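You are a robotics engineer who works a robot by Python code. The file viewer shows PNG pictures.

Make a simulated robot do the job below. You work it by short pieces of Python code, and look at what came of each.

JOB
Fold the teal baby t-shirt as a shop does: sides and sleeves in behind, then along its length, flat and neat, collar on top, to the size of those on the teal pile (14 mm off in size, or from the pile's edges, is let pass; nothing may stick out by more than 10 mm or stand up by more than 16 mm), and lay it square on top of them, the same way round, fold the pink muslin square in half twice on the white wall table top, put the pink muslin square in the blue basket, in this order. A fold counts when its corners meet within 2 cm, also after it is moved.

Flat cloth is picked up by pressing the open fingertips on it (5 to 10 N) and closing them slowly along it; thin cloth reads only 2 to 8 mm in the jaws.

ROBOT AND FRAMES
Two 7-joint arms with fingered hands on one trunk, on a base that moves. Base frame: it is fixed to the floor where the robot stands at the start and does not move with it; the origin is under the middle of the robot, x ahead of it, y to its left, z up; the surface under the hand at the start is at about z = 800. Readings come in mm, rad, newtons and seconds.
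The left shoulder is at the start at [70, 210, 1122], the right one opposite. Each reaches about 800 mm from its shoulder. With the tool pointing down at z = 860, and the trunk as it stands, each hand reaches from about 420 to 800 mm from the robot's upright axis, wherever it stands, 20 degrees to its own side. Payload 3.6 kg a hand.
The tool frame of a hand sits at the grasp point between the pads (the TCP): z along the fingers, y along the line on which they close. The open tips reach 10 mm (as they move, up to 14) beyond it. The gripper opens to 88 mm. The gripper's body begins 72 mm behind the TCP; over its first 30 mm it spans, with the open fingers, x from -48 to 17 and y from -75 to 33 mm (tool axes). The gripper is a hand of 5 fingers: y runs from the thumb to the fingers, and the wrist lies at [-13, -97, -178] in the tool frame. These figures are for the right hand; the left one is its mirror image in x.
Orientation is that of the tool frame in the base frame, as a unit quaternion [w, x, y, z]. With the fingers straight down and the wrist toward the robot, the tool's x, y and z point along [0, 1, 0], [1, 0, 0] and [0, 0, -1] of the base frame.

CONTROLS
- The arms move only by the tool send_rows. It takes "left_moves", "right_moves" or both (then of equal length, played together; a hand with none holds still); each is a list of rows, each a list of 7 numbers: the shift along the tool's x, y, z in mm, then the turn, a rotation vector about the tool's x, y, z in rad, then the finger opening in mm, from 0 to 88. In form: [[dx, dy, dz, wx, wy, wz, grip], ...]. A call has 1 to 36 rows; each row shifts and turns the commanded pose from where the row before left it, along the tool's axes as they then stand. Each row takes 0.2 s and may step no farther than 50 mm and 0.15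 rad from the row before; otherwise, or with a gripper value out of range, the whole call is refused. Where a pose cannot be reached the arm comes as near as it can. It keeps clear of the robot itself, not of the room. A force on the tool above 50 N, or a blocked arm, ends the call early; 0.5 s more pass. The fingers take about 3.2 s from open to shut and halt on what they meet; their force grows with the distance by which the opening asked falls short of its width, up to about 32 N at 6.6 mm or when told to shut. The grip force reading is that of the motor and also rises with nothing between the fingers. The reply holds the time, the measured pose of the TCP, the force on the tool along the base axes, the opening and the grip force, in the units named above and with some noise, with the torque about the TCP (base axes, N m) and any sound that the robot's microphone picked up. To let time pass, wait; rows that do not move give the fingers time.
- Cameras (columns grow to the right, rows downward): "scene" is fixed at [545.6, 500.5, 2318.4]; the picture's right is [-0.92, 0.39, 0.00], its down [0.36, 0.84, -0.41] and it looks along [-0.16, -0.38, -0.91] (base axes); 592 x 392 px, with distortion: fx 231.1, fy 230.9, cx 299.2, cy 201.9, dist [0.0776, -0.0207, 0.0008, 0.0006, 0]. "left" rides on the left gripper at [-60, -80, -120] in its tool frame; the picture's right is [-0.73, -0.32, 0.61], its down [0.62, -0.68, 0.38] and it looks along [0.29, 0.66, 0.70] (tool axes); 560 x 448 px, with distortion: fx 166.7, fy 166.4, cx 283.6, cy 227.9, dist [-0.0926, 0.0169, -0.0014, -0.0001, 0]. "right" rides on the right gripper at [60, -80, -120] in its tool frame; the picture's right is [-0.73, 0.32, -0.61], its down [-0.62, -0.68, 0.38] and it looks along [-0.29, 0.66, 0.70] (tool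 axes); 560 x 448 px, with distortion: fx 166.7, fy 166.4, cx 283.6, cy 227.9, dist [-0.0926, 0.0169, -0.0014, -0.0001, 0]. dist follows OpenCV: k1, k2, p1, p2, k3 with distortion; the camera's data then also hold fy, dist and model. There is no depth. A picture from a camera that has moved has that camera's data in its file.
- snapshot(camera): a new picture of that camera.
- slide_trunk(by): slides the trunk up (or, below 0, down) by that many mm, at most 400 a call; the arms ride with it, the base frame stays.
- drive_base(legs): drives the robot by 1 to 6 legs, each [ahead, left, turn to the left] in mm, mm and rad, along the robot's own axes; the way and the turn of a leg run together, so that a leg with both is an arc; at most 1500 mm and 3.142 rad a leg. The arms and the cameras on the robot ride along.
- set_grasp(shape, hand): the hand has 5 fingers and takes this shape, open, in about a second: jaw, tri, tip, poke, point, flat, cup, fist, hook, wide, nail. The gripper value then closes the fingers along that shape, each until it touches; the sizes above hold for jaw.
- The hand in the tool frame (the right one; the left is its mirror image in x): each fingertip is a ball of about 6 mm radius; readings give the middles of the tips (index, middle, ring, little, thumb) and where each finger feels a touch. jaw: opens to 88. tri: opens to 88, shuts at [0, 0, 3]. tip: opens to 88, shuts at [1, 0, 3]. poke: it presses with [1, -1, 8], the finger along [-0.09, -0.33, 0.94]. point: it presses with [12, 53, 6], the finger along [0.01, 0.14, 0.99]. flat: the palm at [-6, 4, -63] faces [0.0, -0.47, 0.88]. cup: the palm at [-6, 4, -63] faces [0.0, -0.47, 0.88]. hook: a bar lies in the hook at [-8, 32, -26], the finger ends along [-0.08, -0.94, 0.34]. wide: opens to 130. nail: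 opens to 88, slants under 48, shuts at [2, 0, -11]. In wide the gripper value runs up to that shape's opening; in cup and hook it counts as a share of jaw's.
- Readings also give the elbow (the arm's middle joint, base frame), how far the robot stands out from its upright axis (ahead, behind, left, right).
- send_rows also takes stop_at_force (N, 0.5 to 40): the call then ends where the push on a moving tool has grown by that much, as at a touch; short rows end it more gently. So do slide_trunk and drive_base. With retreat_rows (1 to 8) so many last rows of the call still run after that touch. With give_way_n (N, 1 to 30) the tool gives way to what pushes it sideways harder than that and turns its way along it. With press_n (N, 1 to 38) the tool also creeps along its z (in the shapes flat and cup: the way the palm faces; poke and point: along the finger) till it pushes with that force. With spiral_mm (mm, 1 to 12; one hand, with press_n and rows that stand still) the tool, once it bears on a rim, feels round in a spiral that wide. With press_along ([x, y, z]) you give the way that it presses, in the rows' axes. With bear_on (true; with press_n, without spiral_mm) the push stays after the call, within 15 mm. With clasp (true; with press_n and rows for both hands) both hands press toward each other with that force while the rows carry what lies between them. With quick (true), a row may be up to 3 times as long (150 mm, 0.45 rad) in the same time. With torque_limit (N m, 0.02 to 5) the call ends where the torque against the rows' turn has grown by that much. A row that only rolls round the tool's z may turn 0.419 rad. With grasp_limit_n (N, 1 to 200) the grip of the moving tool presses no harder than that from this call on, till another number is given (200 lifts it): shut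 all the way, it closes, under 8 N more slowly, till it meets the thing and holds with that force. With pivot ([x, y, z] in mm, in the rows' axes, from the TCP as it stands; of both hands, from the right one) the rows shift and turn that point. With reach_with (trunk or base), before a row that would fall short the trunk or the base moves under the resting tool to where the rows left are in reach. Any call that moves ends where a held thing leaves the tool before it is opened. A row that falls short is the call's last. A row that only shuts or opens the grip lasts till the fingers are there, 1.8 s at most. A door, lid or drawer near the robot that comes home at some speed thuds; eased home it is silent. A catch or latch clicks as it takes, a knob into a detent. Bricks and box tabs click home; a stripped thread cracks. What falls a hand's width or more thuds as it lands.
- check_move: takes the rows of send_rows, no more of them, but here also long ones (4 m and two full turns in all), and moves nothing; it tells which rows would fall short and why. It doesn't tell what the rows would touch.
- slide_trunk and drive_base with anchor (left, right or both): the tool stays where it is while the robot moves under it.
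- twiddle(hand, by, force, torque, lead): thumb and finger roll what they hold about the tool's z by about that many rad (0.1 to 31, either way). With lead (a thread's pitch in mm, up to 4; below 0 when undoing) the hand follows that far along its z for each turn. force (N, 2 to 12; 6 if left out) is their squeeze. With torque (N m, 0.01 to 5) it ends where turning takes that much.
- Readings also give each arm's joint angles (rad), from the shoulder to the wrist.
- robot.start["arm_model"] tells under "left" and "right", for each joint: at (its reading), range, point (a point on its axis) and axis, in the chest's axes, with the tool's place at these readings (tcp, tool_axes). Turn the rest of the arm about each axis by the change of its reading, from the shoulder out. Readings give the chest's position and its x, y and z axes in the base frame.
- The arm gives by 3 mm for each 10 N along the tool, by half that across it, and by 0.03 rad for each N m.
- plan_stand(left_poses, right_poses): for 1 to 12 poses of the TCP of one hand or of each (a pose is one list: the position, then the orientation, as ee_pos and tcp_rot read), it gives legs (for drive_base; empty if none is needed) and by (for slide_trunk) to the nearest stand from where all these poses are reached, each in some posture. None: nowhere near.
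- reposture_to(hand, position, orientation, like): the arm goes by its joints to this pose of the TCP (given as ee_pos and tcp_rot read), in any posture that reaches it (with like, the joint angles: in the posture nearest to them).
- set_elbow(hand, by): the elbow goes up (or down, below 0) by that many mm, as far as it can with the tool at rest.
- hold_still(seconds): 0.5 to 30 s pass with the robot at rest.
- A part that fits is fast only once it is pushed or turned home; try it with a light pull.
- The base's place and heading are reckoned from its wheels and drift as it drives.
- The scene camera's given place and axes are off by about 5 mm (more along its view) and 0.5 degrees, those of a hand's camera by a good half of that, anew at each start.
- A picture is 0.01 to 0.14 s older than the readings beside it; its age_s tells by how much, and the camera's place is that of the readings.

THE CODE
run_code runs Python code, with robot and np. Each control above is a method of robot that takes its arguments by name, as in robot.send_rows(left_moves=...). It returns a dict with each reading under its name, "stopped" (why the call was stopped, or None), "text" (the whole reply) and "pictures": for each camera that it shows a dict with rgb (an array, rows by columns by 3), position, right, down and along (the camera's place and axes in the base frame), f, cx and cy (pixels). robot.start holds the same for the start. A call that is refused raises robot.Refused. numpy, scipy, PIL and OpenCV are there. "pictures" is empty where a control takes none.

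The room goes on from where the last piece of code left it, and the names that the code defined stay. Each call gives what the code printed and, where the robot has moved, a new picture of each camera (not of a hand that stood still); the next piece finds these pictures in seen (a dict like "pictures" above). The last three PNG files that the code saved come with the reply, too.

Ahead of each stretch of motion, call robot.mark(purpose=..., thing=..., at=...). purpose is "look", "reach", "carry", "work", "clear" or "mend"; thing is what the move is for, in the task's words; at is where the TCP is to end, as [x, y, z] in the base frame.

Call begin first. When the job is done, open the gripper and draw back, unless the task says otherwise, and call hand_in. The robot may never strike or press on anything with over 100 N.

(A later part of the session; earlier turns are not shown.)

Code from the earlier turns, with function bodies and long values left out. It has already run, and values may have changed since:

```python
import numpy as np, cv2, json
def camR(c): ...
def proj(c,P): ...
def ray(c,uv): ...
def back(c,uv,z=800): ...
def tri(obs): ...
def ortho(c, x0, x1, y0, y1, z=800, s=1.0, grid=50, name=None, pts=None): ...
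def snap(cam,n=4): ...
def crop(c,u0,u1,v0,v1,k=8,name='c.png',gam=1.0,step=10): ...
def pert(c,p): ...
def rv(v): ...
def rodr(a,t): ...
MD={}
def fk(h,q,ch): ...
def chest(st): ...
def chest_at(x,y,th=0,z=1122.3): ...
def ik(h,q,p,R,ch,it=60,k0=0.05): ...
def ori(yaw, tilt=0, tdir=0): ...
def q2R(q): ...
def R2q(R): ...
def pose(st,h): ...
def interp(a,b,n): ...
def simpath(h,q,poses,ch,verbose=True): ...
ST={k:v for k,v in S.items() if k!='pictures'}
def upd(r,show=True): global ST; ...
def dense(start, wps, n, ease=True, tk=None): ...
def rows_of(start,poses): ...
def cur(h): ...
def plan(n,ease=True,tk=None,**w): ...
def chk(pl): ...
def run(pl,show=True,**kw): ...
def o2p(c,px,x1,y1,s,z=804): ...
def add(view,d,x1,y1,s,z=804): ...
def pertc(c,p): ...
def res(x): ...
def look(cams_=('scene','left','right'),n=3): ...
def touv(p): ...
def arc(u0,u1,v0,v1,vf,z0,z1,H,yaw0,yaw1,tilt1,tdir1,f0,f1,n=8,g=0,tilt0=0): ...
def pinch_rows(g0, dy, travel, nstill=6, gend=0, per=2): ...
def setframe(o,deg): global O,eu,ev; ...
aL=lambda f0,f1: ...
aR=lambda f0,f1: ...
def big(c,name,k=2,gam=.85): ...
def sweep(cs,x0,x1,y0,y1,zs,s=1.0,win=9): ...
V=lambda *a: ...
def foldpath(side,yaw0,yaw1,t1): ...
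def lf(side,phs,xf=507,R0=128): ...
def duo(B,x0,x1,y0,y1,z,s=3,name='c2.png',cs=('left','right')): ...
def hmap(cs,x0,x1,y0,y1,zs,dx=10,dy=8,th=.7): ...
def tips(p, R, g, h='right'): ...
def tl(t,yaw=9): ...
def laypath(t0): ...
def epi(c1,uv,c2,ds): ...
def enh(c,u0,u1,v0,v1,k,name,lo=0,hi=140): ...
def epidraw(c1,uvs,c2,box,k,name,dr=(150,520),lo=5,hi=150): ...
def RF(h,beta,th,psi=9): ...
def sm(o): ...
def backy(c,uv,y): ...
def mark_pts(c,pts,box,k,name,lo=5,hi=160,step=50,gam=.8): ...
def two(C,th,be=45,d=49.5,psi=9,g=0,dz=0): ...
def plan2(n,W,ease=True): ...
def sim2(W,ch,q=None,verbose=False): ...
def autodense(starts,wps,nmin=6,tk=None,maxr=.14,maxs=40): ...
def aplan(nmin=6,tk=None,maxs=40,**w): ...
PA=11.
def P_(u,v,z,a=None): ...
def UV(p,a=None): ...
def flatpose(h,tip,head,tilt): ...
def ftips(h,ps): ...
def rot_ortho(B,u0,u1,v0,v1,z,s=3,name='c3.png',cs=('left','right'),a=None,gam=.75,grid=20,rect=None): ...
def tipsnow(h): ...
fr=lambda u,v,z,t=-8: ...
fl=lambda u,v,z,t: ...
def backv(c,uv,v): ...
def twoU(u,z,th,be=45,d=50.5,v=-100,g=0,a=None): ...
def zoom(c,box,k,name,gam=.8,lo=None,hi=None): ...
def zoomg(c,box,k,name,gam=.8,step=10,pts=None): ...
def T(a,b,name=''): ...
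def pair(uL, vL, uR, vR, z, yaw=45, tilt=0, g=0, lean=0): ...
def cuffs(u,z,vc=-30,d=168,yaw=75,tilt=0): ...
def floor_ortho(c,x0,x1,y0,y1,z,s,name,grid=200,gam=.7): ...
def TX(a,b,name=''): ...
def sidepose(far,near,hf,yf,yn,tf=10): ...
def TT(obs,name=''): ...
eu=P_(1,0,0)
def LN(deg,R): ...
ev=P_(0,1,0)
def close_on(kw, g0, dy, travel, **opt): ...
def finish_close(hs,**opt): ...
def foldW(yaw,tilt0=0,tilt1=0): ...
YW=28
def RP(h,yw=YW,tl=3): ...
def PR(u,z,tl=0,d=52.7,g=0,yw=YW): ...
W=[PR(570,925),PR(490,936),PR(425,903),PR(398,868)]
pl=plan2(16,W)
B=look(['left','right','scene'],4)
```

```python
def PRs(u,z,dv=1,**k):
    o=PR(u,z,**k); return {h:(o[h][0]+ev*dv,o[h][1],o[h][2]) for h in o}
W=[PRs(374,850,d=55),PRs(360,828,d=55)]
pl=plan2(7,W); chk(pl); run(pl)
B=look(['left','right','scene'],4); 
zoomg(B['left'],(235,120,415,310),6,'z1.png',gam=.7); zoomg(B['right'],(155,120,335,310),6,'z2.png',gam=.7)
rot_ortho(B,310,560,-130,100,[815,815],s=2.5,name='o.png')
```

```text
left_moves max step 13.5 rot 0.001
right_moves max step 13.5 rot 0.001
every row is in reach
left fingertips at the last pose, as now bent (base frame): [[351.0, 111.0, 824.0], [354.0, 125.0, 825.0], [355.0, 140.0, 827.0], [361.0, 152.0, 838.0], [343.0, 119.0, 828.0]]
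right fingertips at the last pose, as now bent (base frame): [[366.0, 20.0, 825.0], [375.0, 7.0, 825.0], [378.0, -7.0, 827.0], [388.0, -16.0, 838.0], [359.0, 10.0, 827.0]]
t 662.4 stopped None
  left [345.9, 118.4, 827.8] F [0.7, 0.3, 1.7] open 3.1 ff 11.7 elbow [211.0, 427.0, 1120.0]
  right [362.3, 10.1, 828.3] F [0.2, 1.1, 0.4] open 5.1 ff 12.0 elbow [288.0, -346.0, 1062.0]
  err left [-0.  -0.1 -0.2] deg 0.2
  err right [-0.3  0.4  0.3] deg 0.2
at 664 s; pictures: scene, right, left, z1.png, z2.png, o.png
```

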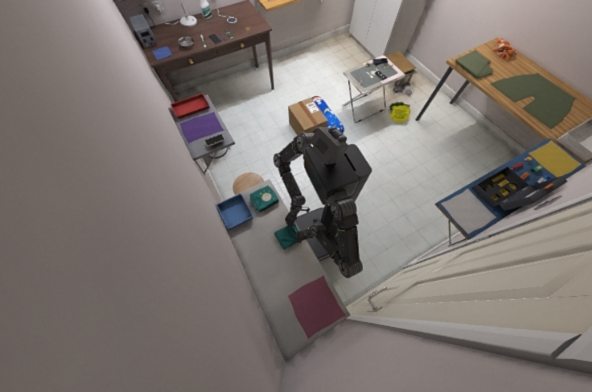

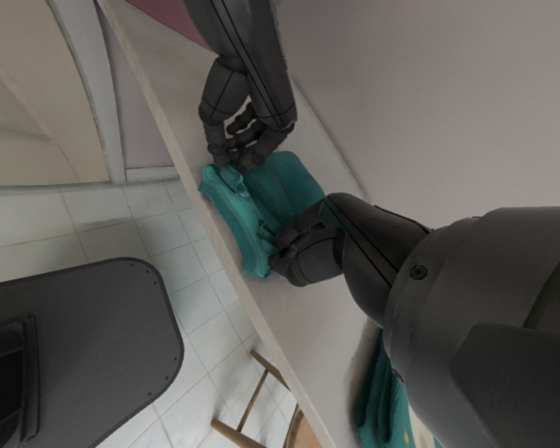

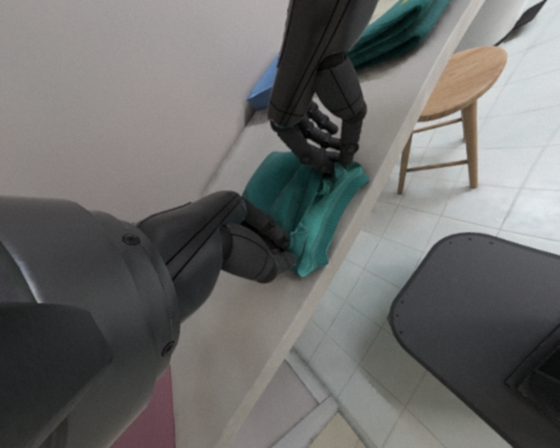

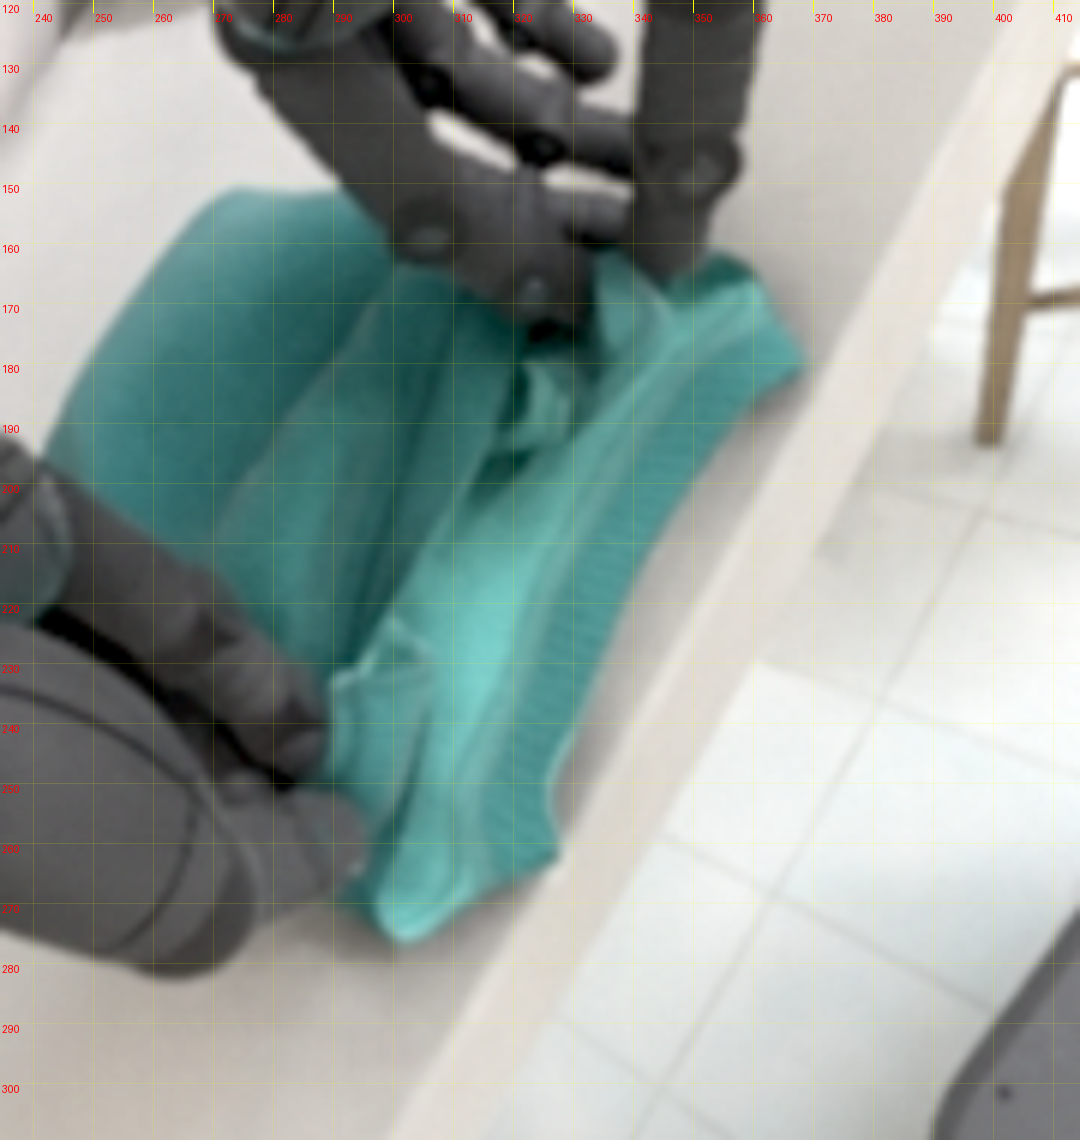

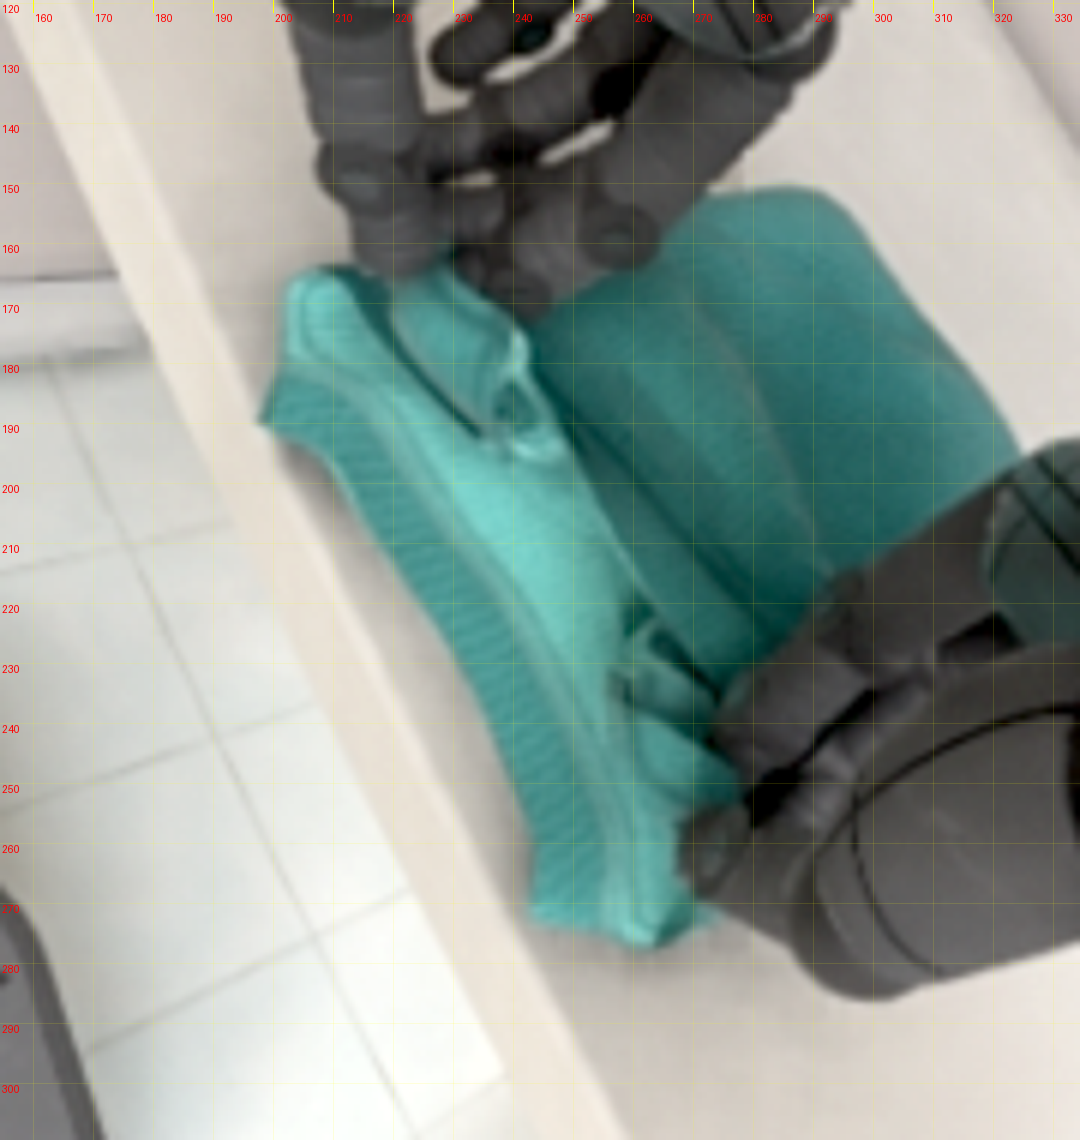

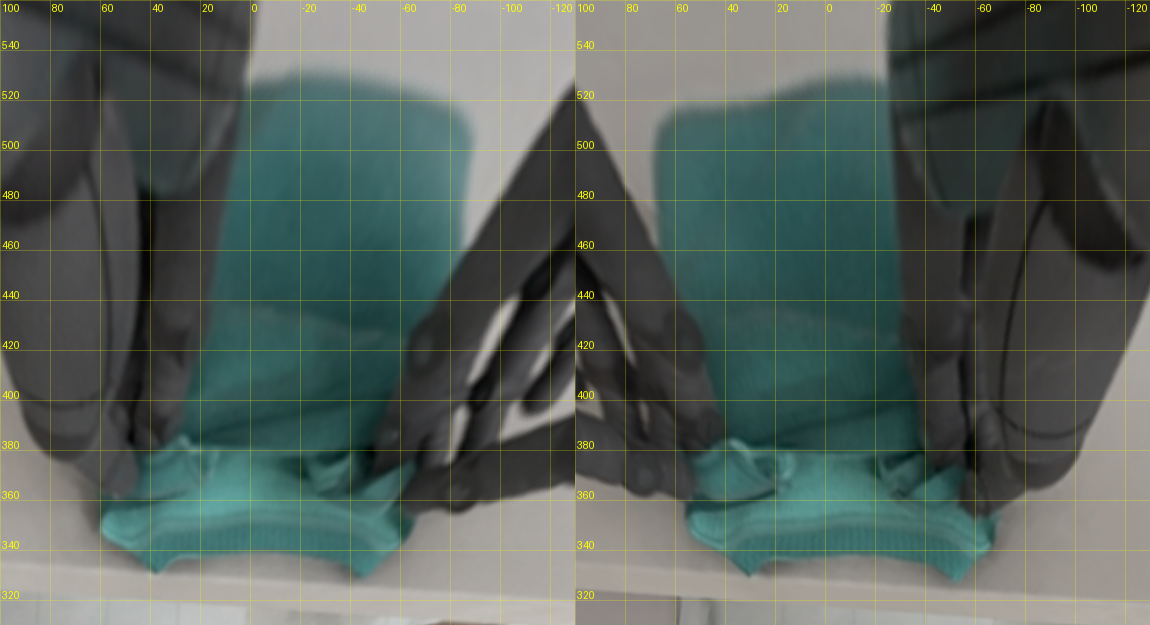

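```python
robot.mark(purpose='clear',thing='teal baby t-shirt',at=P_(350,-5,890).round().tolist())
W={}
for h in ('left','right'):
    p,R,_=cur(h)
    W[h]=[(p-R[:,1]*6+V(0,0,1),R,14),(p-R[:,1]*13+V(0,0,5),R,24),(p-R[:,1]*14+V(0,0,30),R,28),(p-R[:,1]*8+eu*25+V(0,0,66),R,28)]
pl=plan(13,ease=False,tk=[0,3,6,9,13],**W); chk(pl); run(pl)
B=look(['left','right','scene'],4); 
zoomg(B['left'],(255,140,435,330),6,'z1.png',gam=.7); zoomg(B['right'],(135,140,315,330),6,'z2.png',gam=.7)
rot_ortho(B,310,560,-130,100,[815,815],s=2.5,name='o.png')
```

```text
left_moves max step 14.8 rot 0.000
right_moves max step 14.9 rot 0.000
every row is in reach
left fingertips at the last pose, as now bent (base frame): [[368.0, 118.0, 890.0], [371.0, 133.0, 891.0], [372.0, 147.0, 893.0], [378.0, 159.0, 904.0], [361.0, 126.0, 894.0]]
right fingertips at the last pose, as now bent (base frame): [[384.0, 20.0, 891.0], [394.0, 7.0, 891.0], [397.0, -7.0, 893.0], [406.0, -16.0, 904.0], [377.0, 10.0, 893.0]]
t 667.3 stopped None
  left [363.0, 125.4, 894.1] F [-0.1, 0.1, 0.7] open 26.5 ff 0.1 elbow [223.0, 447.0, 1148.0]
  right [380.8, 10.2, 894.5] F [-0.3, -0.1, 0.6] open 27.2 ff 0.1 elbow [314.0, -351.0, 1078.0]
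  err left [ 0.1 -0.4  0.3] deg 0.2
  err right [0.4 0.1 0.2] deg 0.0
at 667 s; pictures: scene, right, left, z1.png, z2.png, o.png
```

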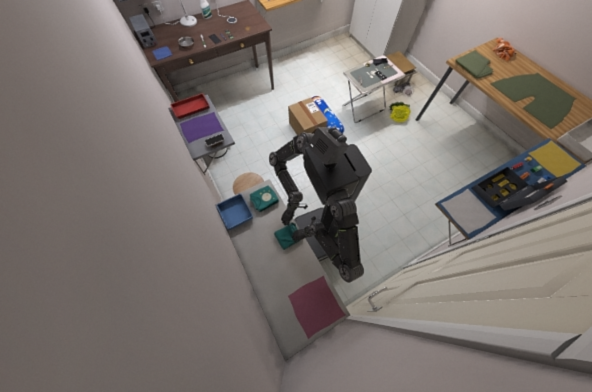

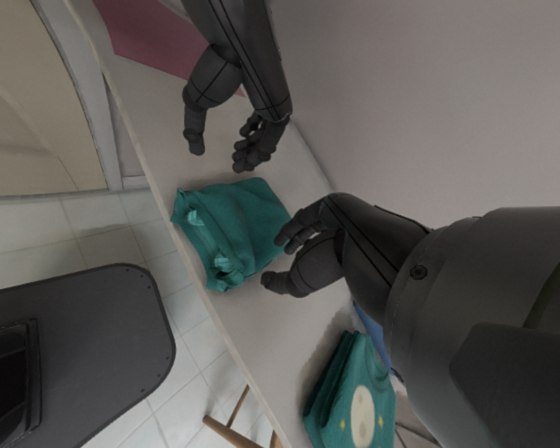

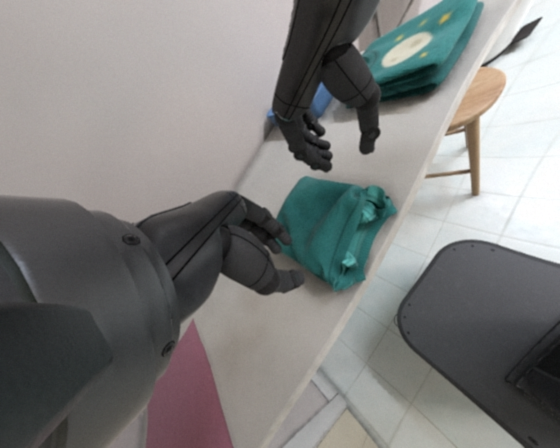

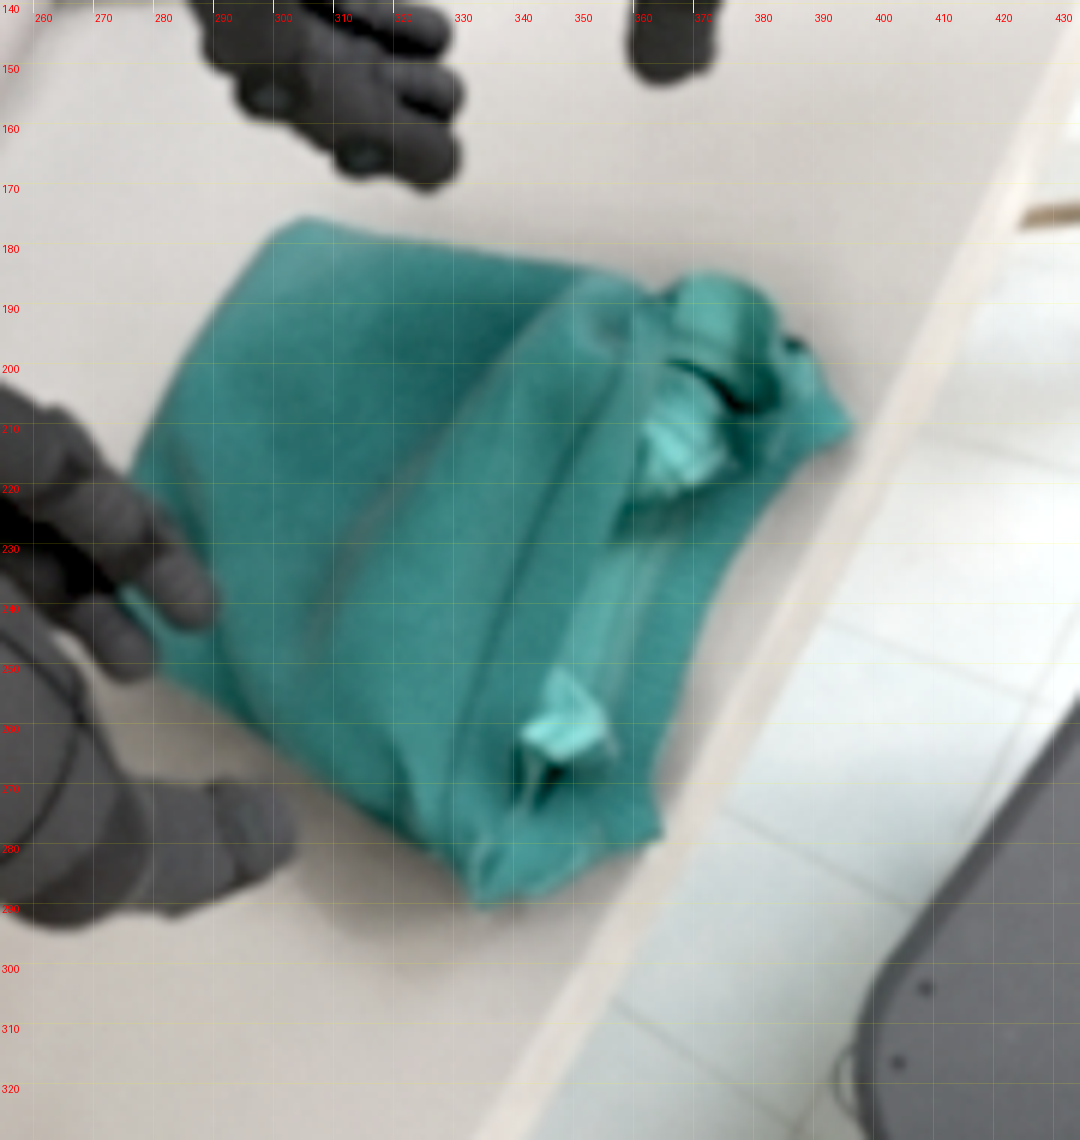

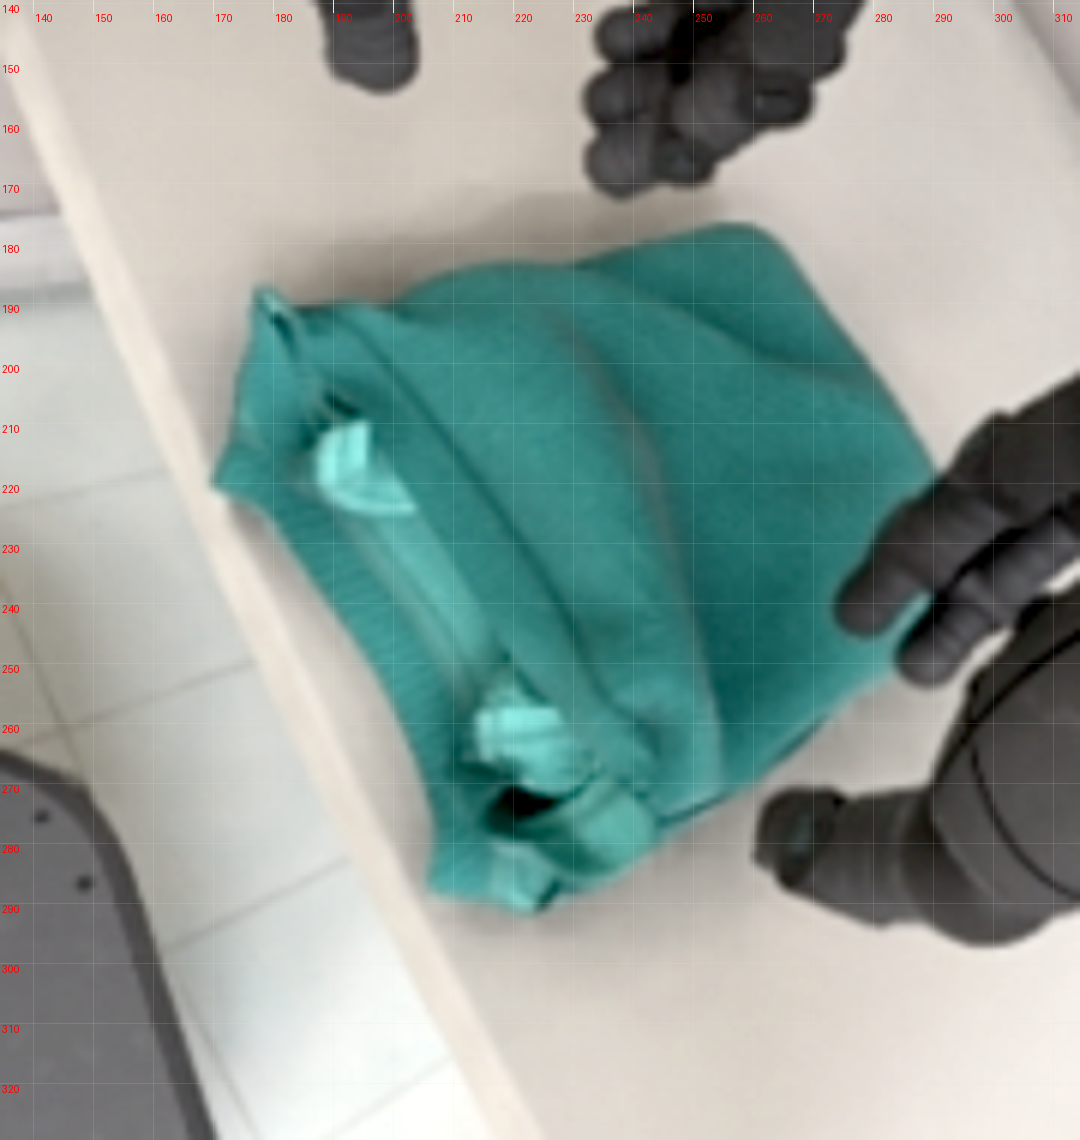

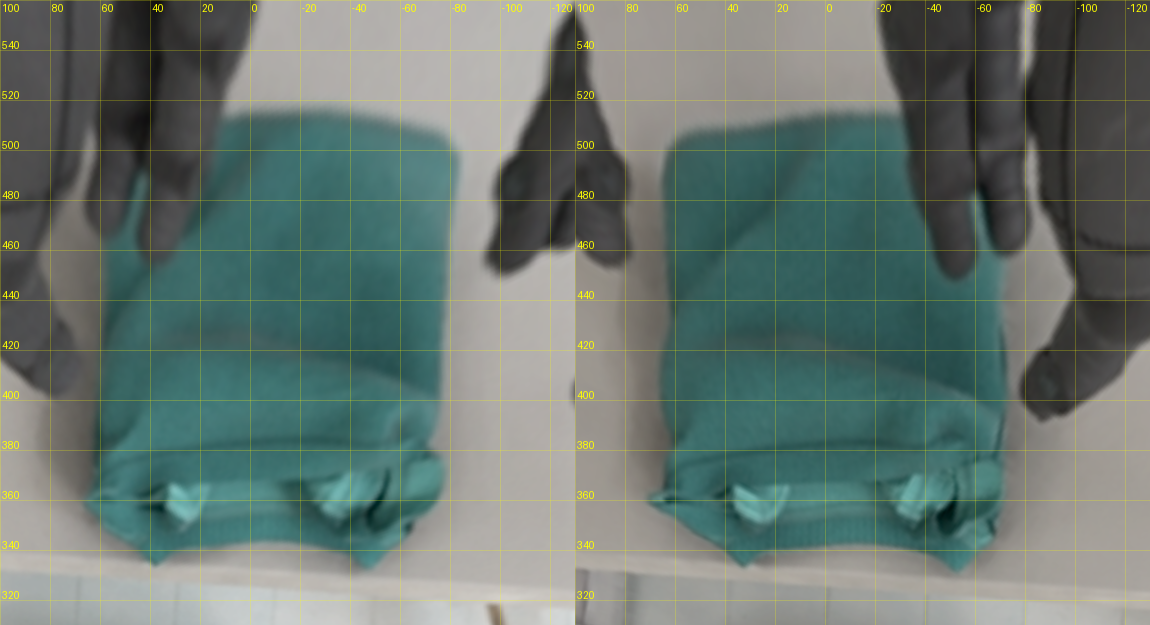

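```python
L,Rr=B['left'],B['right']
TT([(L,(332.5,290.5)),(Rr,(177,187.5))],'L hem corner')
TT([(L,(365,279)),(Rr,(169.5,220))],'L neck')
TT([(L,(397,211)),(Rr,(205.5,287.5))],'R neck')
TT([(L,(341.5,261)),(Rr,(195.5,209.5))],'L tuft a')
TT([(L,(348,251)),(Rr,(203.5,224))],'L tuft b')
TT([(L,(356,260)),(Rr,(187,218))],'L tuft c')
TT([(L,(378,207)),(Rr,(220,274))],'R hole')
TT([(L,(372,191)),(Rr,(237,278))],'R curl')
TT([(L,(367,214)),(Rr,(220,260))],'R tuft')
TT([(L,(356,194)),(Rr,(242,263))],'R dimple')
TT([(L,(386.5,197)),(Rr,(225,290))],'R shoulder')
```

```text
L hem corner [356.  66. 824.] [[0.7, 0.4], [0.7, -0.3]]
L neck [336.  38. 803.] [[0.1, 0.1], [0.1, -0.1]]
R neck [334. -53. 804.] [[0.5, 0.1], [0.4, -0.3]]
L tuft a [361.  32. 827.] [[0.4, 0.2], [0.4, -0.2]]
L tuft b [366.  16. 813.] [[-0.3, -0.1], [-0.3, 0.1]]
L tuft c [346.  24. 829.] [[0.0, 0.0], [0.0, -0.0]]
R hole [353. -48. 815.] [[0.7, 0.2], [0.6, -0.4]]
R curl [364. -63. 826.] [[0.7, 0.2], [0.6, -0.4]]
R tuft [360. -34. 820.] [[0.8, 0.3], [0.7, -0.4]]
R dimple [376. -50. 835.] [[1.5, 0.5], [1.4, -0.9]]
R shoulder [351. -68. 806.] [[0.7, 0.2], [0.6, -0.4]]
at 667 s; pictures: none, as the robot has not moved
```

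```python
AX=PA-2.5
def SU(u,z,th,be,d=48,v=-4,g=0,psi=None):
    return two(P_(u,v,z),th,be,d,AX if psi is None else psi,g)
E=332
def gripW(be,th0=68):
    return [SU(E-45,835,th0-15,be,70,g=70),SU(E-2,812,th0,be,48,g=70),SU(E-2,824,52,be),SU(E+30,900,25,be),SU(E+60,975,0,be)]
qcur={h:np.array(ST[h+'_joint angles']) for h in ('left','right')}
import time; t0=time.time()
for be in (45,60,72):
  for bx in (-200,-130,-60):
    for cz in (1150,1230,1319):
        ch=chest_at(bx,-15,0.006,cz)
        o=sim2(gripW(be),ch,qcur); print(be,bx,cz,'L',sm(o['left']),'| R',sm(o['right']))
print(time.time()-t0)
```

```text
45 -200 1150 L 0/0.11 9/0.02 0/0.10 0/0.51 0/0.61 | R 0/0.73 0/0.43 0/0.64 0/0.74 0/0.86
45 -200 1230 L 18/0.02 42/0.02 36/0.02 17/0.54 0/0.70 | R 0/0.54 0/0.35 0/0.49 0/0.94 0/0.63
45 -200 1319 L 67/0.02 126/0.02 116/0.02 81/0.05 0/0.80 | R 0/0.40 51/0.02 25/0.16 1828/0.02 1648/0.02
45 -130 1150 L 0/0.20 0/0.07 0/0.20 0/0.27 0/0.33 | R 0/0.60 0/0.40 0/0.65 0/0.48 0/0.58
45 -130 1230 L 0/0.02 13/0.02 7/0.02 0/0.49 0/0.42 | R 0/0.50 0/0.35 0/0.51 0/0.68 0/0.67
45 -130 1319 L 38/0.02 120/0.02 67/0.02 45/0.13 0/0.61 | R 0/0.40 17/0.02 1867/0.02 1650/0.02 1613/0.02
45 -60 1150 L 0/0.26 0/0.17 0/0.26 0/0.07 0/0.07 | R 0/0.26 0/0.14 0/0.35 0/0.26 0/0.31
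45 -60 1230 L 0/0.09 0/0.02 0/0.08 0/0.31 0/0.18 | R 0/0.07 2/0.02 0/0.10 0/0.47 0/0.40
45 -60 1319 L 19/0.02 84/0.02 43/0.02 20/0.15 0/0.38 | R 22/0.02 91/0.02 47/0.02 22/0.40 0/0.59
60 -200 1150 L 78/0.02 84/0.02 96/0.02 103/0.17 0/0.63 | R 0/0.84 0/0.48 0/0.73 0/0.89 0/0.53
60 -200 1230 L 104/0.02 153/0.02 130/0.02 143/0.02 0/0.49 | R 0/0.61 9/0.07 0/0.55 0/0.89 0/0.66
60 -200 1319 L 169/0.02 234/0.02 207/0.02 197/0.02 224/0.13 | R 7/0.12 82/0.11 59/0.22 1793/0.02 1701/0.02
60 -130 1150 L 50/0.02 49/0.02 59/0.02 66/0.05 0/0.37 | R 0/0.76 0/0.54 0/0.75 0/0.61 0/0.61
60 -130 1230 L 70/0.02 108/0.02 92/0.02 102/0.02 0/0.49 | R 0/0.64 0/0.24 0/0.63 0/0.84 0/0.73
60 -130 1319 L 139/0.02 230/0.02 203/0.02 150/0.02 150/0.30 | R 0/0.29 50/0.02 23/0.10 0/0.79 0/0.85
60 -60 1150 L 28/0.02 20/0.02 30/0.02 39/0.02 0/0.12 | R 0/0.59 0/0.54 0/0.73 0/0.38 0/0.33
60 -60 1230 L 46/0.02 77/0.02 65/0.02 71/0.02 12/0.26 | R 0/0.61 0/0.29 0/0.65 0/0.62 0/0.46
60 -60 1319 L 119/0.02 229/0.02 160/0.02 114/0.02 112/0.37 | R 0/0.32 83/0.02 1746/0.02 1789/0.02 1672/0.02
72 -200 1150 L 0/0.54 0/0.24 0/0.58 0/0.79 0/0.67 | R 0/0.62 0/0.19 0/0.57 0/0.97 0/0.75
72 -200 1230 L 0/0.31 75/0.02 0/0.32 0/1.02 0/0.70 | R 0/0.32 55/0.02 22/0.06 0/0.82 0/0.70
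72 -200 1319 L 47/0.02 81/0.08 60/0.09 1829/0.02 1657/0.02 | R 39/0.02 111/0.02 92/0.04 50/0.55 0/0.60
72 -130 1150 L 112/0.02 137/0.02 129/0.02 179/0.02 182/0.34 | R 0/0.69 0/0.36 0/0.68 0/0.75 0/0.65
72 -130 1230 L 163/0.02 224/0.02 192/0.02 200/0.02 233/0.02 | R 0/0.43 39/0.02 0/0.39 0/0.94 0/0.80
72 -130 1319 L 274/0.02 321/0.02 305/0.02 240/0.02 299/0.02 | R 30/0.02 76/0.10 54/0.11 1668/0.02 1711/0.02
72 -60 1150 L 86/0.02 99/0.02 98/0.02 143/0.02 146/0.18 | R 0/0.70 0/0.41 0/0.73 0/0.51 0/0.38
72 -60 1230 L 136/0.02 175/0.02 156/0.02 162/0.02 184/0.02 | R 0/0.46 0/0.12 0/0.47 0/0.77 0/0.54
72 -60 1319 L 238/0.02 311/0.02 315/0.02 208/0.02 240/0.02 | R 0/0.10 98/0.03 68/0.02 0/0.85 0/0.79
3.935516595840454
at 667 s; pictures: none, as the robot has not moved
```

```python
def base_on_axis(u,v,D,psi):
    c=P_(u,v,0); a=np.radians(psi); return c[0]-D*np.cos(a),c[1]-D*np.sin(a),a
def chest_b(x,y,a,z): return (np.array([x,y,z])+rv([0,0,a])@V(4,1.5,0),rv([0,0,a]))
def layW(be,v=-335):
    return [SU(330,985,0,be,v=v,psi=10),SU(420,935,-25,be,v=v,psi=10),SU(468,862,-48,be,v=v,psi=10),SU(490,868,-45,be,d=85,v=v,psi=10)]
for be in (45,55,65):
  for D in (330,390,450):
    for cz in (1130,1200,1270):
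        ch=chest_b(*base_on_axis(E,-4,D,AX),cz)
        o=sim2(gripW(be),ch,qcur); print(be,D,cz,'L',sm(o['left']),'| R',sm(o['right']))
```

```text
45 330 1130 L 0/0.26 0/0.29 0/0.34 52/0.02 89/0.02 | R 0/0.25 0/0.29 0/0.33 53/0.02 89/0.02
45 330 1200 L 0/0.23 0/0.17 0/0.25 0/0.15 0/0.02 | R 0/0.22 0/0.17 0/0.25 0/0.15 0/0.03
45 330 1270 L 0/0.08 0/0.02 0/0.08 0/0.39 0/0.16 | R 0/0.08 0/0.02 0/0.08 0/0.38 0/0.17
45 390 1130 L 0/0.32 0/0.20 0/0.38 0/0.10 0/0.16 | R 0/0.31 0/0.19 0/0.38 0/0.10 0/0.16
45 390 1200 L 0/0.16 0/0.08 0/0.18 0/0.29 0/0.23 | R 0/0.14 0/0.07 0/0.18 0/0.29 0/0.23
45 390 1270 L 0/0.02 13/0.02 7/0.02 0/0.51 0/0.35 | R 1/0.02 12/0.02 6/0.02 0/0.51 0/0.35
45 450 1130 L 0/0.27 0/0.09 0/0.29 0/0.29 0/0.39 | R 0/0.22 0/0.08 0/0.30 0/0.29 0/0.40
45 450 1200 L 0/0.07 5/0.02 0/0.08 0/0.46 0/0.46 | R 0/0.05 5/0.02 0/0.09 0/0.46 0/0.46
45 450 1270 L 15/0.02 43/0.02 31/0.02 13/0.47 0/0.57 | R 16/0.02 42/0.02 30/0.02 12/0.49 0/0.57
55 330 1130 L 0/0.09 0/0.07 0/0.13 0/0.03 56/0.02 | R 0/0.07 0/0.06 0/0.13 0/0.03 56/0.02
55 330 1200 L 3/0.02 2/0.02 2/0.02 0/0.24 0/0.06 | R 5/0.02 2/0.02 2/0.02 0/0.24 0/0.06
55 330 1270 L 18/0.02 53/0.02 34/0.02 26/0.03 0/0.22 | R 19/0.02 52/0.02 33/0.02 25/0.05 0/0.22
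55 390 1130 L 2/0.02 3/0.02 0/0.04 0/0.19 0/0.18 | R 5/0.02 3/0.02 0/0.04 0/0.18 0/0.18
55 390 1200 L 16/0.02 16/0.02 20/0.02 18/0.26 0/0.26 | R 18/0.02 16/0.02 20/0.02 17/0.28 0/0.26
55 390 1270 L 37/0.02 80/0.02 59/0.02 52/0.02 0/0.41 | R 38/0.02 79/0.02 59/0.02 52/0.02 0/0.41
55 450 1130 L 18/0.02 20/0.02 20/0.02 11/0.37 0/0.41 | R 0/0.53 0/0.52 0/0.66 0/0.37 0/0.41
55 450 1200 L 36/0.02 48/0.02 50/0.02 49/0.32 0/0.49 | R 0/0.60 0/0.40 0/0.63 0/0.55 0/0.49
55 450 1270 L 64/0.02 118/0.02 89/0.02 85/0.02 0/0.62 | R 0/0.51 0/0.15 0/0.57 0/0.78 0/0.62
65 330 1130 L 20/0.02 11/0.02 21/0.02 29/0.04 17/0.02 | R 22/0.02 12/0.02 21/0.02 27/0.06 18/0.02
65 330 1200 L 28/0.02 50/0.02 45/0.02 58/0.02 0/0.12 | R 0/0.48 0/0.27 0/0.61 0/0.35 0/0.12
65 330 1270 L 79/0.02 126/0.02 103/0.02 92/0.02 79/0.30 | R 0/0.31 0/0.06 0/0.42 0/0.60 0/0.30
65 390 1130 L 39/0.02 37/0.02 50/0.02 61/0.05 0/0.20 | R 0/0.52 0/0.48 0/0.63 0/0.28 0/0.20
65 390 1200 L 56/0.02 82/0.02 75/0.02 91/0.02 0/0.32 | R 0/0.55 0/0.29 0/0.63 0/0.49 0/0.31
65 390 1270 L 103/0.02 164/0.02 133/0.02 126/0.02 114/0.42 | R 0/0.35 0/0.04 0/0.43 0/0.74 0/0.48
65 450 1130 L 68/0.02 73/0.02 85/0.02 98/0.10 0/0.43 | R 0/0.65 0/0.51 0/0.79 0/0.47 0/0.43
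65 450 1200 L 86/0.02 120/0.02 109/0.02 129/0.02 0/0.53 | R 0/0.60 0/0.29 0/0.64 0/0.67 0/0.53
65 450 1270 L 131/0.02 224/0.02 172/0.02 167/0.02 168/0.31 | R 0/0.38 28/0.02 0/0.41 0/0.91 0/0.69
at 667 s; pictures: none, as the robot has not moved
```

```python
print(MD['right']['rg'].round(2).tolist()); print(qcur)
for be,D,cz in ((45,390,1160),(65,450,1200),(55,450,1200)):
    ch=chest_b(*base_on_axis(E,-4,D,AX),cz); print(be,D,cz)
    o=sim2(gripW(be),ch,qcur,verbose=True)
    ch2=chest_b(*base_on_axis(330,-335,D-60,10),cz+60)
    o2=sim2(layW(be),ch2,{h:o[h][-1][0] for h in o},verbose=True)
```

```text
[[-1.15, 2.97], [-0.4, 2.57], [-2.57, 2.57], [0.03, 2.51], [-2.86, 2.86], [-1.41, 1.41], [-3.0, 3.0]]
{'left': array([ 0.3,  1. , -1.4,  2.4, -0.2, -1.2,  1.3]), 'right': array([ 0.5,  0.5, -1.6,  2.2, -0. , -1.3,  1.1])}
45 390 1160
left [272. 120. 835.] err 0.0 q [0.03, 0.94, -1.2, 2.08, -1.87, -0.78, 2.75] marg 0.26 elbow [-35. 453. 959.]
left [318. 107. 812.] err 0.0 q [0.28, 0.77, -1.4, 1.74, -2.06, -1.02, 2.86] marg 0.15 elbow [ 24. 422. 931.]
left [318. 107. 824.] err 0.0 q [0.29, 0.87, -1.38, 1.97, -1.7, -0.81, 2.72] marg 0.29 elbow [ 18. 444. 952.]
left [349. 113. 900.] err 0.0 q [0.48, 0.99, -1.2, 2.34, -0.41, -0.65, 2.01] marg 0.18 elbow [ 43. 474. 997.]
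left [378. 118. 975.] err 0.0 q [1.01, 1.0, -1.21, 2.33, 0.71, -0.85, 1.72] marg 0.18 elbow [ 109.  485. 1069.]
right [293. -18. 835.] err 0.0 q [-0.01, 0.95, -1.14, 2.08, -1.89, -0.76, 2.77] marg 0.23 elbow [  88. -425.  959.]
right [332.  12. 812.] err 0.0 q [0.27, 0.77, -1.38, 1.74, -2.07, -1.01, 2.86] marg 0.14 elbow [ 140. -376.  929.]
right [332.  12. 824.] err 0.0 q [0.28, 0.87, -1.37, 1.97, -1.71, -0.8, 2.72] marg 0.29 elbow [ 141. -399.  950.]
right [363.  18. 900.] err 0.0 q [0.48, 0.98, -1.19, 2.34, -0.39, -0.66, 1.99] marg 0.18 elbow [ 177. -418.  994.]
right [393.  23. 975.] err 0.0 q [1.0, 0.98, -1.2, 2.33, 0.7, -0.88, 1.72] marg 0.19 elbow [ 246. -407. 1064.]
left [ 380. -219.  985.] err 115.4 q [0.61, 1.12, -1.24, 2.49, 0.2, -0.94, 1.93] marg 0.02 elbow [ 148.  174. 1098.]
left [ 468. -201.  935.] err 6.2 q [0.88, 0.93, -1.26, 2.13, 1.04, -0.87, 1.59] marg 0.38 elbow [ 221.  150. 1097.]
left [ 515. -192.  862.] err 0.0 q [0.94, 0.68, -1.33, 1.55, 1.58, -0.98, 1.22] marg 0.43 elbow [ 276.  103. 1077.]
left [ 530. -152.  868.] err 0.0 q [0.96, 0.74, -1.31, 1.5, 1.63, -0.99, 1.09] marg 0.43 elbow [ 268.  115. 1086.]
right [ 396. -313.  985.] err 116.5 q [0.6, 1.12, -1.23, 2.49, 0.2, -0.95, 1.93] marg 0.02 elbow [ 313. -762. 1096.]
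right [ 485. -296.  935.] err 6.7 q [0.88, 0.91, -1.25, 2.13, 1.03, -0.88, 1.6] marg 0.38 elbow [ 374. -711. 1093.]
right [ 532. -287.  862.] err 0.0 q [0.94, 0.67, -1.33, 1.55, 1.56, -0.99, 1.23] marg 0.43 elbow [ 409. -647. 1075.]
right [ 560. -319.  868.] err 0.0 q [0.96, 0.73, -1.31, 1.51, 1.62, -0.99, 1.1] marg 0.42 elbow [ 407. -662. 1084.]
65 450 1200
left [272. 120. 835.] err 86.6 q [1.01, 0.67, -2.33, 1.58, -1.72, -1.38, 2.98] marg 0.02 elbow [  98.  414. 1049.]
left [318. 107. 812.] err 120.7 q [0.88, 0.48, -2.2, 1.14, -1.86, -1.39, 2.98] marg 0.02 elbow [ 108.  362. 1006.]
left [318. 107. 824.] err 109.5 q [1.02, 0.56, -2.31, 1.43, -1.65, -1.34, 2.98] marg 0.02 elbow [ 119.  388. 1043.]
left [349. 113. 900.] err 129.9 q [0.96, 0.9, -1.77, 1.84, -1.5, -0.55, 2.98] marg 0.02 elbow [  59.  457. 1075.]
left [378. 118. 975.] err 0.0 q [1.18, 0.97, -1.63, 1.98, 0.1, -0.2, 2.46] marg 0.53 elbow [  66.  473. 1124.]
right [293. -18. 835.] err 0.0 q [-0.23, 0.34, -0.28, 1.58, -0.53, 0.81, 1.4] marg 0.60 elbow [ -39. -304.  909.]
right [332.  12. 812.] err 0.0 q [0.02, 0.21, -0.32, 1.15, -0.48, 1.13, 1.09] marg 0.29 elbow [  27. -252.  898.]
right [332.  12. 824.] err 0.0 q [-0.06, 0.32, -0.4, 1.42, -0.45, 0.77, 1.34] marg 0.64 elbow [   8. -288.  904.]
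right [363.  18. 900.] err 0.0 q [0.21, 0.72, -0.77, 1.85, -0.27, 0.07, 1.89] marg 0.67 elbow [  83. -380.  966.]
right [393.  23. 975.] err 0.0 q [1.0, 0.95, -1.42, 1.98, 0.49, -0.24, 1.99] marg 0.53 elbow [ 189. -410. 1095.]
left [ 380. -219.  985.] err 0.0 q [0.44, 1.06, -1.15, 2.27, -0.08, -0.33, 2.24] marg 0.25 elbow [  77.  152. 1110.]
left [ 468. -201.  935.] err 0.0 q [1.23, 0.87, -1.88, 1.81, 1.05, -0.11, 1.84] marg 0.68 elbow [ 202.  134. 1179.]
left [ 515. -192.  862.] err 17.4 q [1.49, 0.37, -2.55, 1.23, 0.62, 0.49, 2.98] marg 0.02 elbow [ 307.   30. 1213.]
left [ 530. -152.  868.] err 14.4 q [1.48, 0.42, -2.55, 1.14, 0.56, 0.57, 2.98] marg 0.02 elbow [ 299.   43. 1210.]
right [ 396. -313.  985.] err 0.0 q [0.3, 1.03, -1.0, 2.27, 0.12, -0.33, 1.99] marg 0.24 elbow [ 223. -763. 1094.]
right [ 485. -296.  935.] err 0.0 q [1.04, 0.88, -1.63, 1.82, 1.23, -0.24, 1.56] marg 0.70 elbow [ 333. -711. 1148.]
right [ 532. -287.  862.] err 0.0 q [0.91, 0.6, -1.41, 1.23, 1.96, -0.67, 0.95] marg 0.74 elbow [ 350. -637. 1097.]
right [ 560. -319.  868.] err 0.0 q [0.87, 0.61, -1.29, 1.15, 1.98, -0.76, 0.81] marg 0.66 elbow [ 345. -643. 1094.]
55 450 1200
left [272. 120. 835.] err 36.3 q [0.75, 0.82, -1.94, 1.71, -1.78, -1.12, 2.98] marg 0.02 elbow [  39.  437. 1025.]
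left [318. 107. 812.] err 48.7 q [0.84, 0.54, -2.13, 1.3, -1.77, -1.39, 2.98] marg 0.02 elbow [  95.  375. 1004.]
left [318. 107. 824.] err 50.3 q [0.89, 0.67, -2.08, 1.57, -1.63, -1.16, 2.98] marg 0.02 elbow [  85.  409. 1029.]
left [349. 113. 900.] err 49.3 q [0.59, 0.9, -1.27, 1.96, -0.92, -0.33, 2.68] marg 0.32 elbow [  12.  451. 1029.]
left [378. 118. 975.] err 0.0 q [1.3, 0.95, -1.7, 2.03, 0.47, -0.36, 2.08] marg 0.49 elbow [  78.  471. 1144.]
right [293. -18. 835.] err 0.0 q [-0.34, 0.2, -0.14, 1.71, -0.79, 0.7, 1.46] marg 0.60 elbow [ -79. -272.  906.]
right [332.  12. 812.] err 0.0 q [-0.1, 0.09, -0.15, 1.3, -0.66, 1.01, 1.07] marg 0.40 elbow [ -16. -226.  893.]
right [332.  12. 824.] err 0.0 q [-0.17, 0.23, -0.27, 1.57, -0.67, 0.62, 1.37] marg 0.63 elbow [ -31. -268.  899.]
right [363.  18. 900.] err 0.0 q [0.3, 0.8, -0.9, 1.96, -0.35, -0.19, 1.94] marg 0.55 elbow [  99. -392.  984.]
right [393.  23. 975.] err 0.0 q [1.06, 0.94, -1.4, 2.03, 0.66, -0.45, 1.78] marg 0.49 elbow [ 197. -405. 1104.]
left [ 380. -219.  985.] err 0.0 q [0.68, 1.08, -1.35, 2.34, 0.06, -0.54, 2.12] marg 0.17 elbow [ 104.  158. 1132.]
left [ 468. -201.  935.] err 0.0 q [1.14, 0.86, -1.67, 1.83, 1.23, -0.4, 1.53] marg 0.69 elbow [ 198.  132. 1165.]
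left [ 515. -192.  862.] err 0.0 q [0.99, 0.56, -1.47, 1.17, 1.91, -0.8, 0.93] marg 0.62 elbow [ 244.   61. 1112.]
left [ 530. -152.  868.] err 0.0 q [0.97, 0.58, -1.37, 1.09, 1.92, -0.86, 0.8] marg 0.55 elbow [ 238.   68. 1111.]
right [ 396. -313.  985.] err 0.0 q [0.52, 1.05, -1.17, 2.34, 0.18, -0.55, 1.95] marg 0.17 elbow [ 251. -761. 1113.]
right [ 485. -296.  935.] err 0.0 q [0.96, 0.85, -1.44, 1.83, 1.21, -0.52, 1.46] marg 0.68 elbow [ 331. -705. 1135.]
right [ 532. -287.  862.] err 0.0 q [0.93, 0.54, -1.35, 1.18, 1.8, -0.85, 0.97] marg 0.56 elbow [ 358. -620. 1099.]
right [ 560. -319.  868.] err 0.0 q [0.92, 0.56, -1.28, 1.1, 1.83, -0.9, 0.83] marg 0.51 elbow [ 356. -627. 1101.]
at 667 s; pictures: none, as the robot has not moved
```

```python
def TD(u,z,d=45,g=0,v=-5):
    out={}
    for h,s in (('left',1),('right',-1)):
        out[h]=(P_(u+2*s,v+(400-u)*0.04+s*d,z),ori(AX-s*YW),g)
    return out
def fullW(be=45,th0=66):
    return [TD(378,894,d=58),TD(430,835),TD(404,820),TD(348,820),TD(330,862,d=55),SU(E-60,850,35,be*.7,66,g=60),SU(E-40,812,th0,be,56,g=70),SU(E-2,812,th0,be,48,g=70),SU(E-2,824,52,be),SU(E+30,900,25,be),SU(E+60,975,0,be)]
for D in (370,390,410,430):
    for cz in (1140,1170,1200):
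        ch=chest_b(*base_on_axis(E,-4,D,AX),cz)
        o=sim2(fullW(),ch,qcur); print(D,cz,'L',sm(o['left']));print('         R',sm(o['right']))
print(ST['stands out'])
```

```text
370 1140 L 0/0.06 0/0.27 0/0.26 0/0.15 0/0.06 70/0.02 0/0.29 0/0.25 0/0.37 0/0.07 0/0.09
         R 0/0.09 0/0.29 0/0.27 0/0.15 0/0.07 71/0.02 0/0.28 0/0.26 0/0.38 0/0.07 0/0.10
370 1170 L 0/0.08 0/0.29 0/0.28 0/0.17 0/0.08 15/0.11 0/0.22 0/0.18 0/0.29 0/0.15 0/0.12
         R 0/0.11 0/0.31 0/0.29 0/0.18 0/0.09 16/0.11 0/0.21 0/0.19 0/0.29 0/0.15 0/0.12
370 1200 L 0/0.12 0/0.33 0/0.31 0/0.21 0/0.11 0/0.22 0/0.15 0/0.12 0/0.21 0/0.24 0/0.16
         R 0/0.13 0/0.33 0/0.32 0/0.21 0/0.11 0/0.22 0/0.15 0/0.12 0/0.21 0/0.24 0/0.16
390 1140 L 0/0.10 0/0.31 0/0.29 0/0.19 0/0.12 38/0.03 0/0.26 0/0.22 0/0.35 0/0.13 0/0.17
         R 0/0.12 0/0.32 0/0.30 0/0.19 0/0.12 40/0.03 0/0.25 0/0.22 0/0.35 0/0.13 0/0.17
390 1170 L 0/0.12 0/0.32 0/0.31 0/0.21 0/0.12 0/0.14 0/0.19 0/0.15 0/0.26 0/0.20 0/0.19
         R 0/0.14 0/0.34 0/0.32 0/0.21 0/0.13 0/0.13 0/0.18 0/0.16 0/0.26 0/0.20 0/0.19
390 1200 L 0/0.15 0/0.36 0/0.35 0/0.25 0/0.15 0/0.24 0/0.12 0/0.09 0/0.18 0/0.29 0/0.23
         R 0/0.18 0/0.37 0/0.36 0/0.25 0/0.15 0/0.24 0/0.12 0/0.09 0/0.18 0/0.29 0/0.23
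410 1140 L 0/0.13 0/0.33 0/0.32 0/0.22 0/0.15 8/0.07 0/0.22 0/0.19 0/0.32 0/0.19 0/0.24
         R 0/0.17 0/0.35 0/0.33 0/0.23 0/0.16 10/0.06 0/0.22 0/0.19 0/0.33 0/0.19 0/0.25
410 1170 L 0/0.16 0/0.36 0/0.35 0/0.25 0/0.16 0/0.17 0/0.15 0/0.12 0/0.23 0/0.26 0/0.27
         R 0/0.18 0/0.37 0/0.35 0/0.25 0/0.17 0/0.16 0/0.15 0/0.12 0/0.24 0/0.26 0/0.27
410 1200 L 0/0.19 0/0.39 0/0.38 0/0.29 0/0.19 0/0.27 0/0.08 0/0.05 0/0.15 0/0.34 0/0.30
         R 0/0.21 0/0.40 0/0.39 0/0.29 0/0.19 0/0.27 0/0.08 0/0.05 0/0.15 0/0.34 0/0.30
430 1140 L 0/0.16 0/0.36 0/0.35 0/0.26 0/0.19 0/0.10 0/0.19 0/0.15 0/0.29 0/0.25 0/0.32
         R 0/0.20 0/0.38 0/0.36 0/0.27 0/0.20 0/0.10 0/0.18 0/0.15 0/0.30 0/0.25 0/0.32
430 1170 L 0/0.19 0/0.39 0/0.38 0/0.28 0/0.20 0/0.20 0/0.12 0/0.08 0/0.20 0/0.32 0/0.34
         R 0/0.22 0/0.41 0/0.39 0/0.29 0/0.21 0/0.19 0/0.11 0/0.08 0/0.20 0/0.32 0/0.35
430 1200 L 0/0.23 0/0.43 0/0.41 0/0.32 0/0.23 0/0.30 0/0.05 0/0.02 0/0.12 0/0.40 0/0.38
         R 0/0.25 0/0.44 0/0.42 0/0.32 0/0.23 0/0.30 0/0.05 0/0.02 0/0.12 0/0.40 0/0.38
[340.0, 270.0, 520.0, 390.0]
at 667 s; pictures: none, as the robot has not moved
```

```python
def leg_to(x,y,a):
    x0,y0,a0=ST['robot x, y, heading']; t=a-a0; m=a0+t/2; s=np.sinc(t/2/np.pi)
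    d=np.array([x-x0,y-y0]); c,sn=np.cos(m),np.sin(m)
    return [float((c*d[0]+sn*d[1])/s),float((-sn*d[0]+c*d[1])/s),float(t)]
lg=leg_to(*base_on_axis(E,-4,405,AX)); print(lg)
robot.mark(purpose='reach',thing='teal baby t-shirt (stand back for the grip at the table edge)',at=P_(404,-5,822).round().tolist())
r=robot.drive_base(legs=[lg],anchor='both'); upd(r); print(ST['robot x, y, heading'],ST['chest position'])
if r['stopped'] is None:
    r=robot.slide_trunk(by=1172-ST['chest position'][2],anchor='both'); upd(r); print(ST['chest position'],ST['left_joint angles'],ST['right_joint angles'])
B=look(['left','right','scene'],3)
rot_ortho(B,310,560,-130,100,[815,815],s=2.5,name='o.png'); print(UV(cur('left')[0]),UV(cur('right')[0]))
```

```text
[-171.40322011969766, 27.769312619075624, 0.14235298641951802]
t 671.5 stopped None
  left [362.5, 125.8, 893.9] F [0.0, -0.1, 1.2] open 26.5 ff 0.0 elbow [113.0, 408.0, 1126.0]
  right [381.0, 9.5, 894.0] F [0.4, 0.4, 0.2] open 27.2 ff 0.1 elbow [230.0, -334.0, 1132.0]
[-74.7, 3.7, 0.146] [-70.1, 0.7, 1318.5]
t 674.2 stopped None
  left [362.3, 125.8, 894.8] F [0.6, -0.1, 1.7] open 26.5 ff 0.1 elbow [144.0, 428.0, 1034.1]
  right [381.1, 9.8, 895.0] F [0.2, 0.2, 0.6] open 27.2 ff 0.1 elbow [263.0, -346.0, 1043.0]
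[-70.4, 0.9, 1172.7] [0.941, 0.717, -1.227, 2.183, 0.649, -1.33, 0.874] [0.988, 0.721, -1.278, 2.175, 0.663, -1.299, 0.899]
[379.6  54.4 894.8] [376.  -63.1 895. ]
at 674 s; pictures: scene, o.png
```

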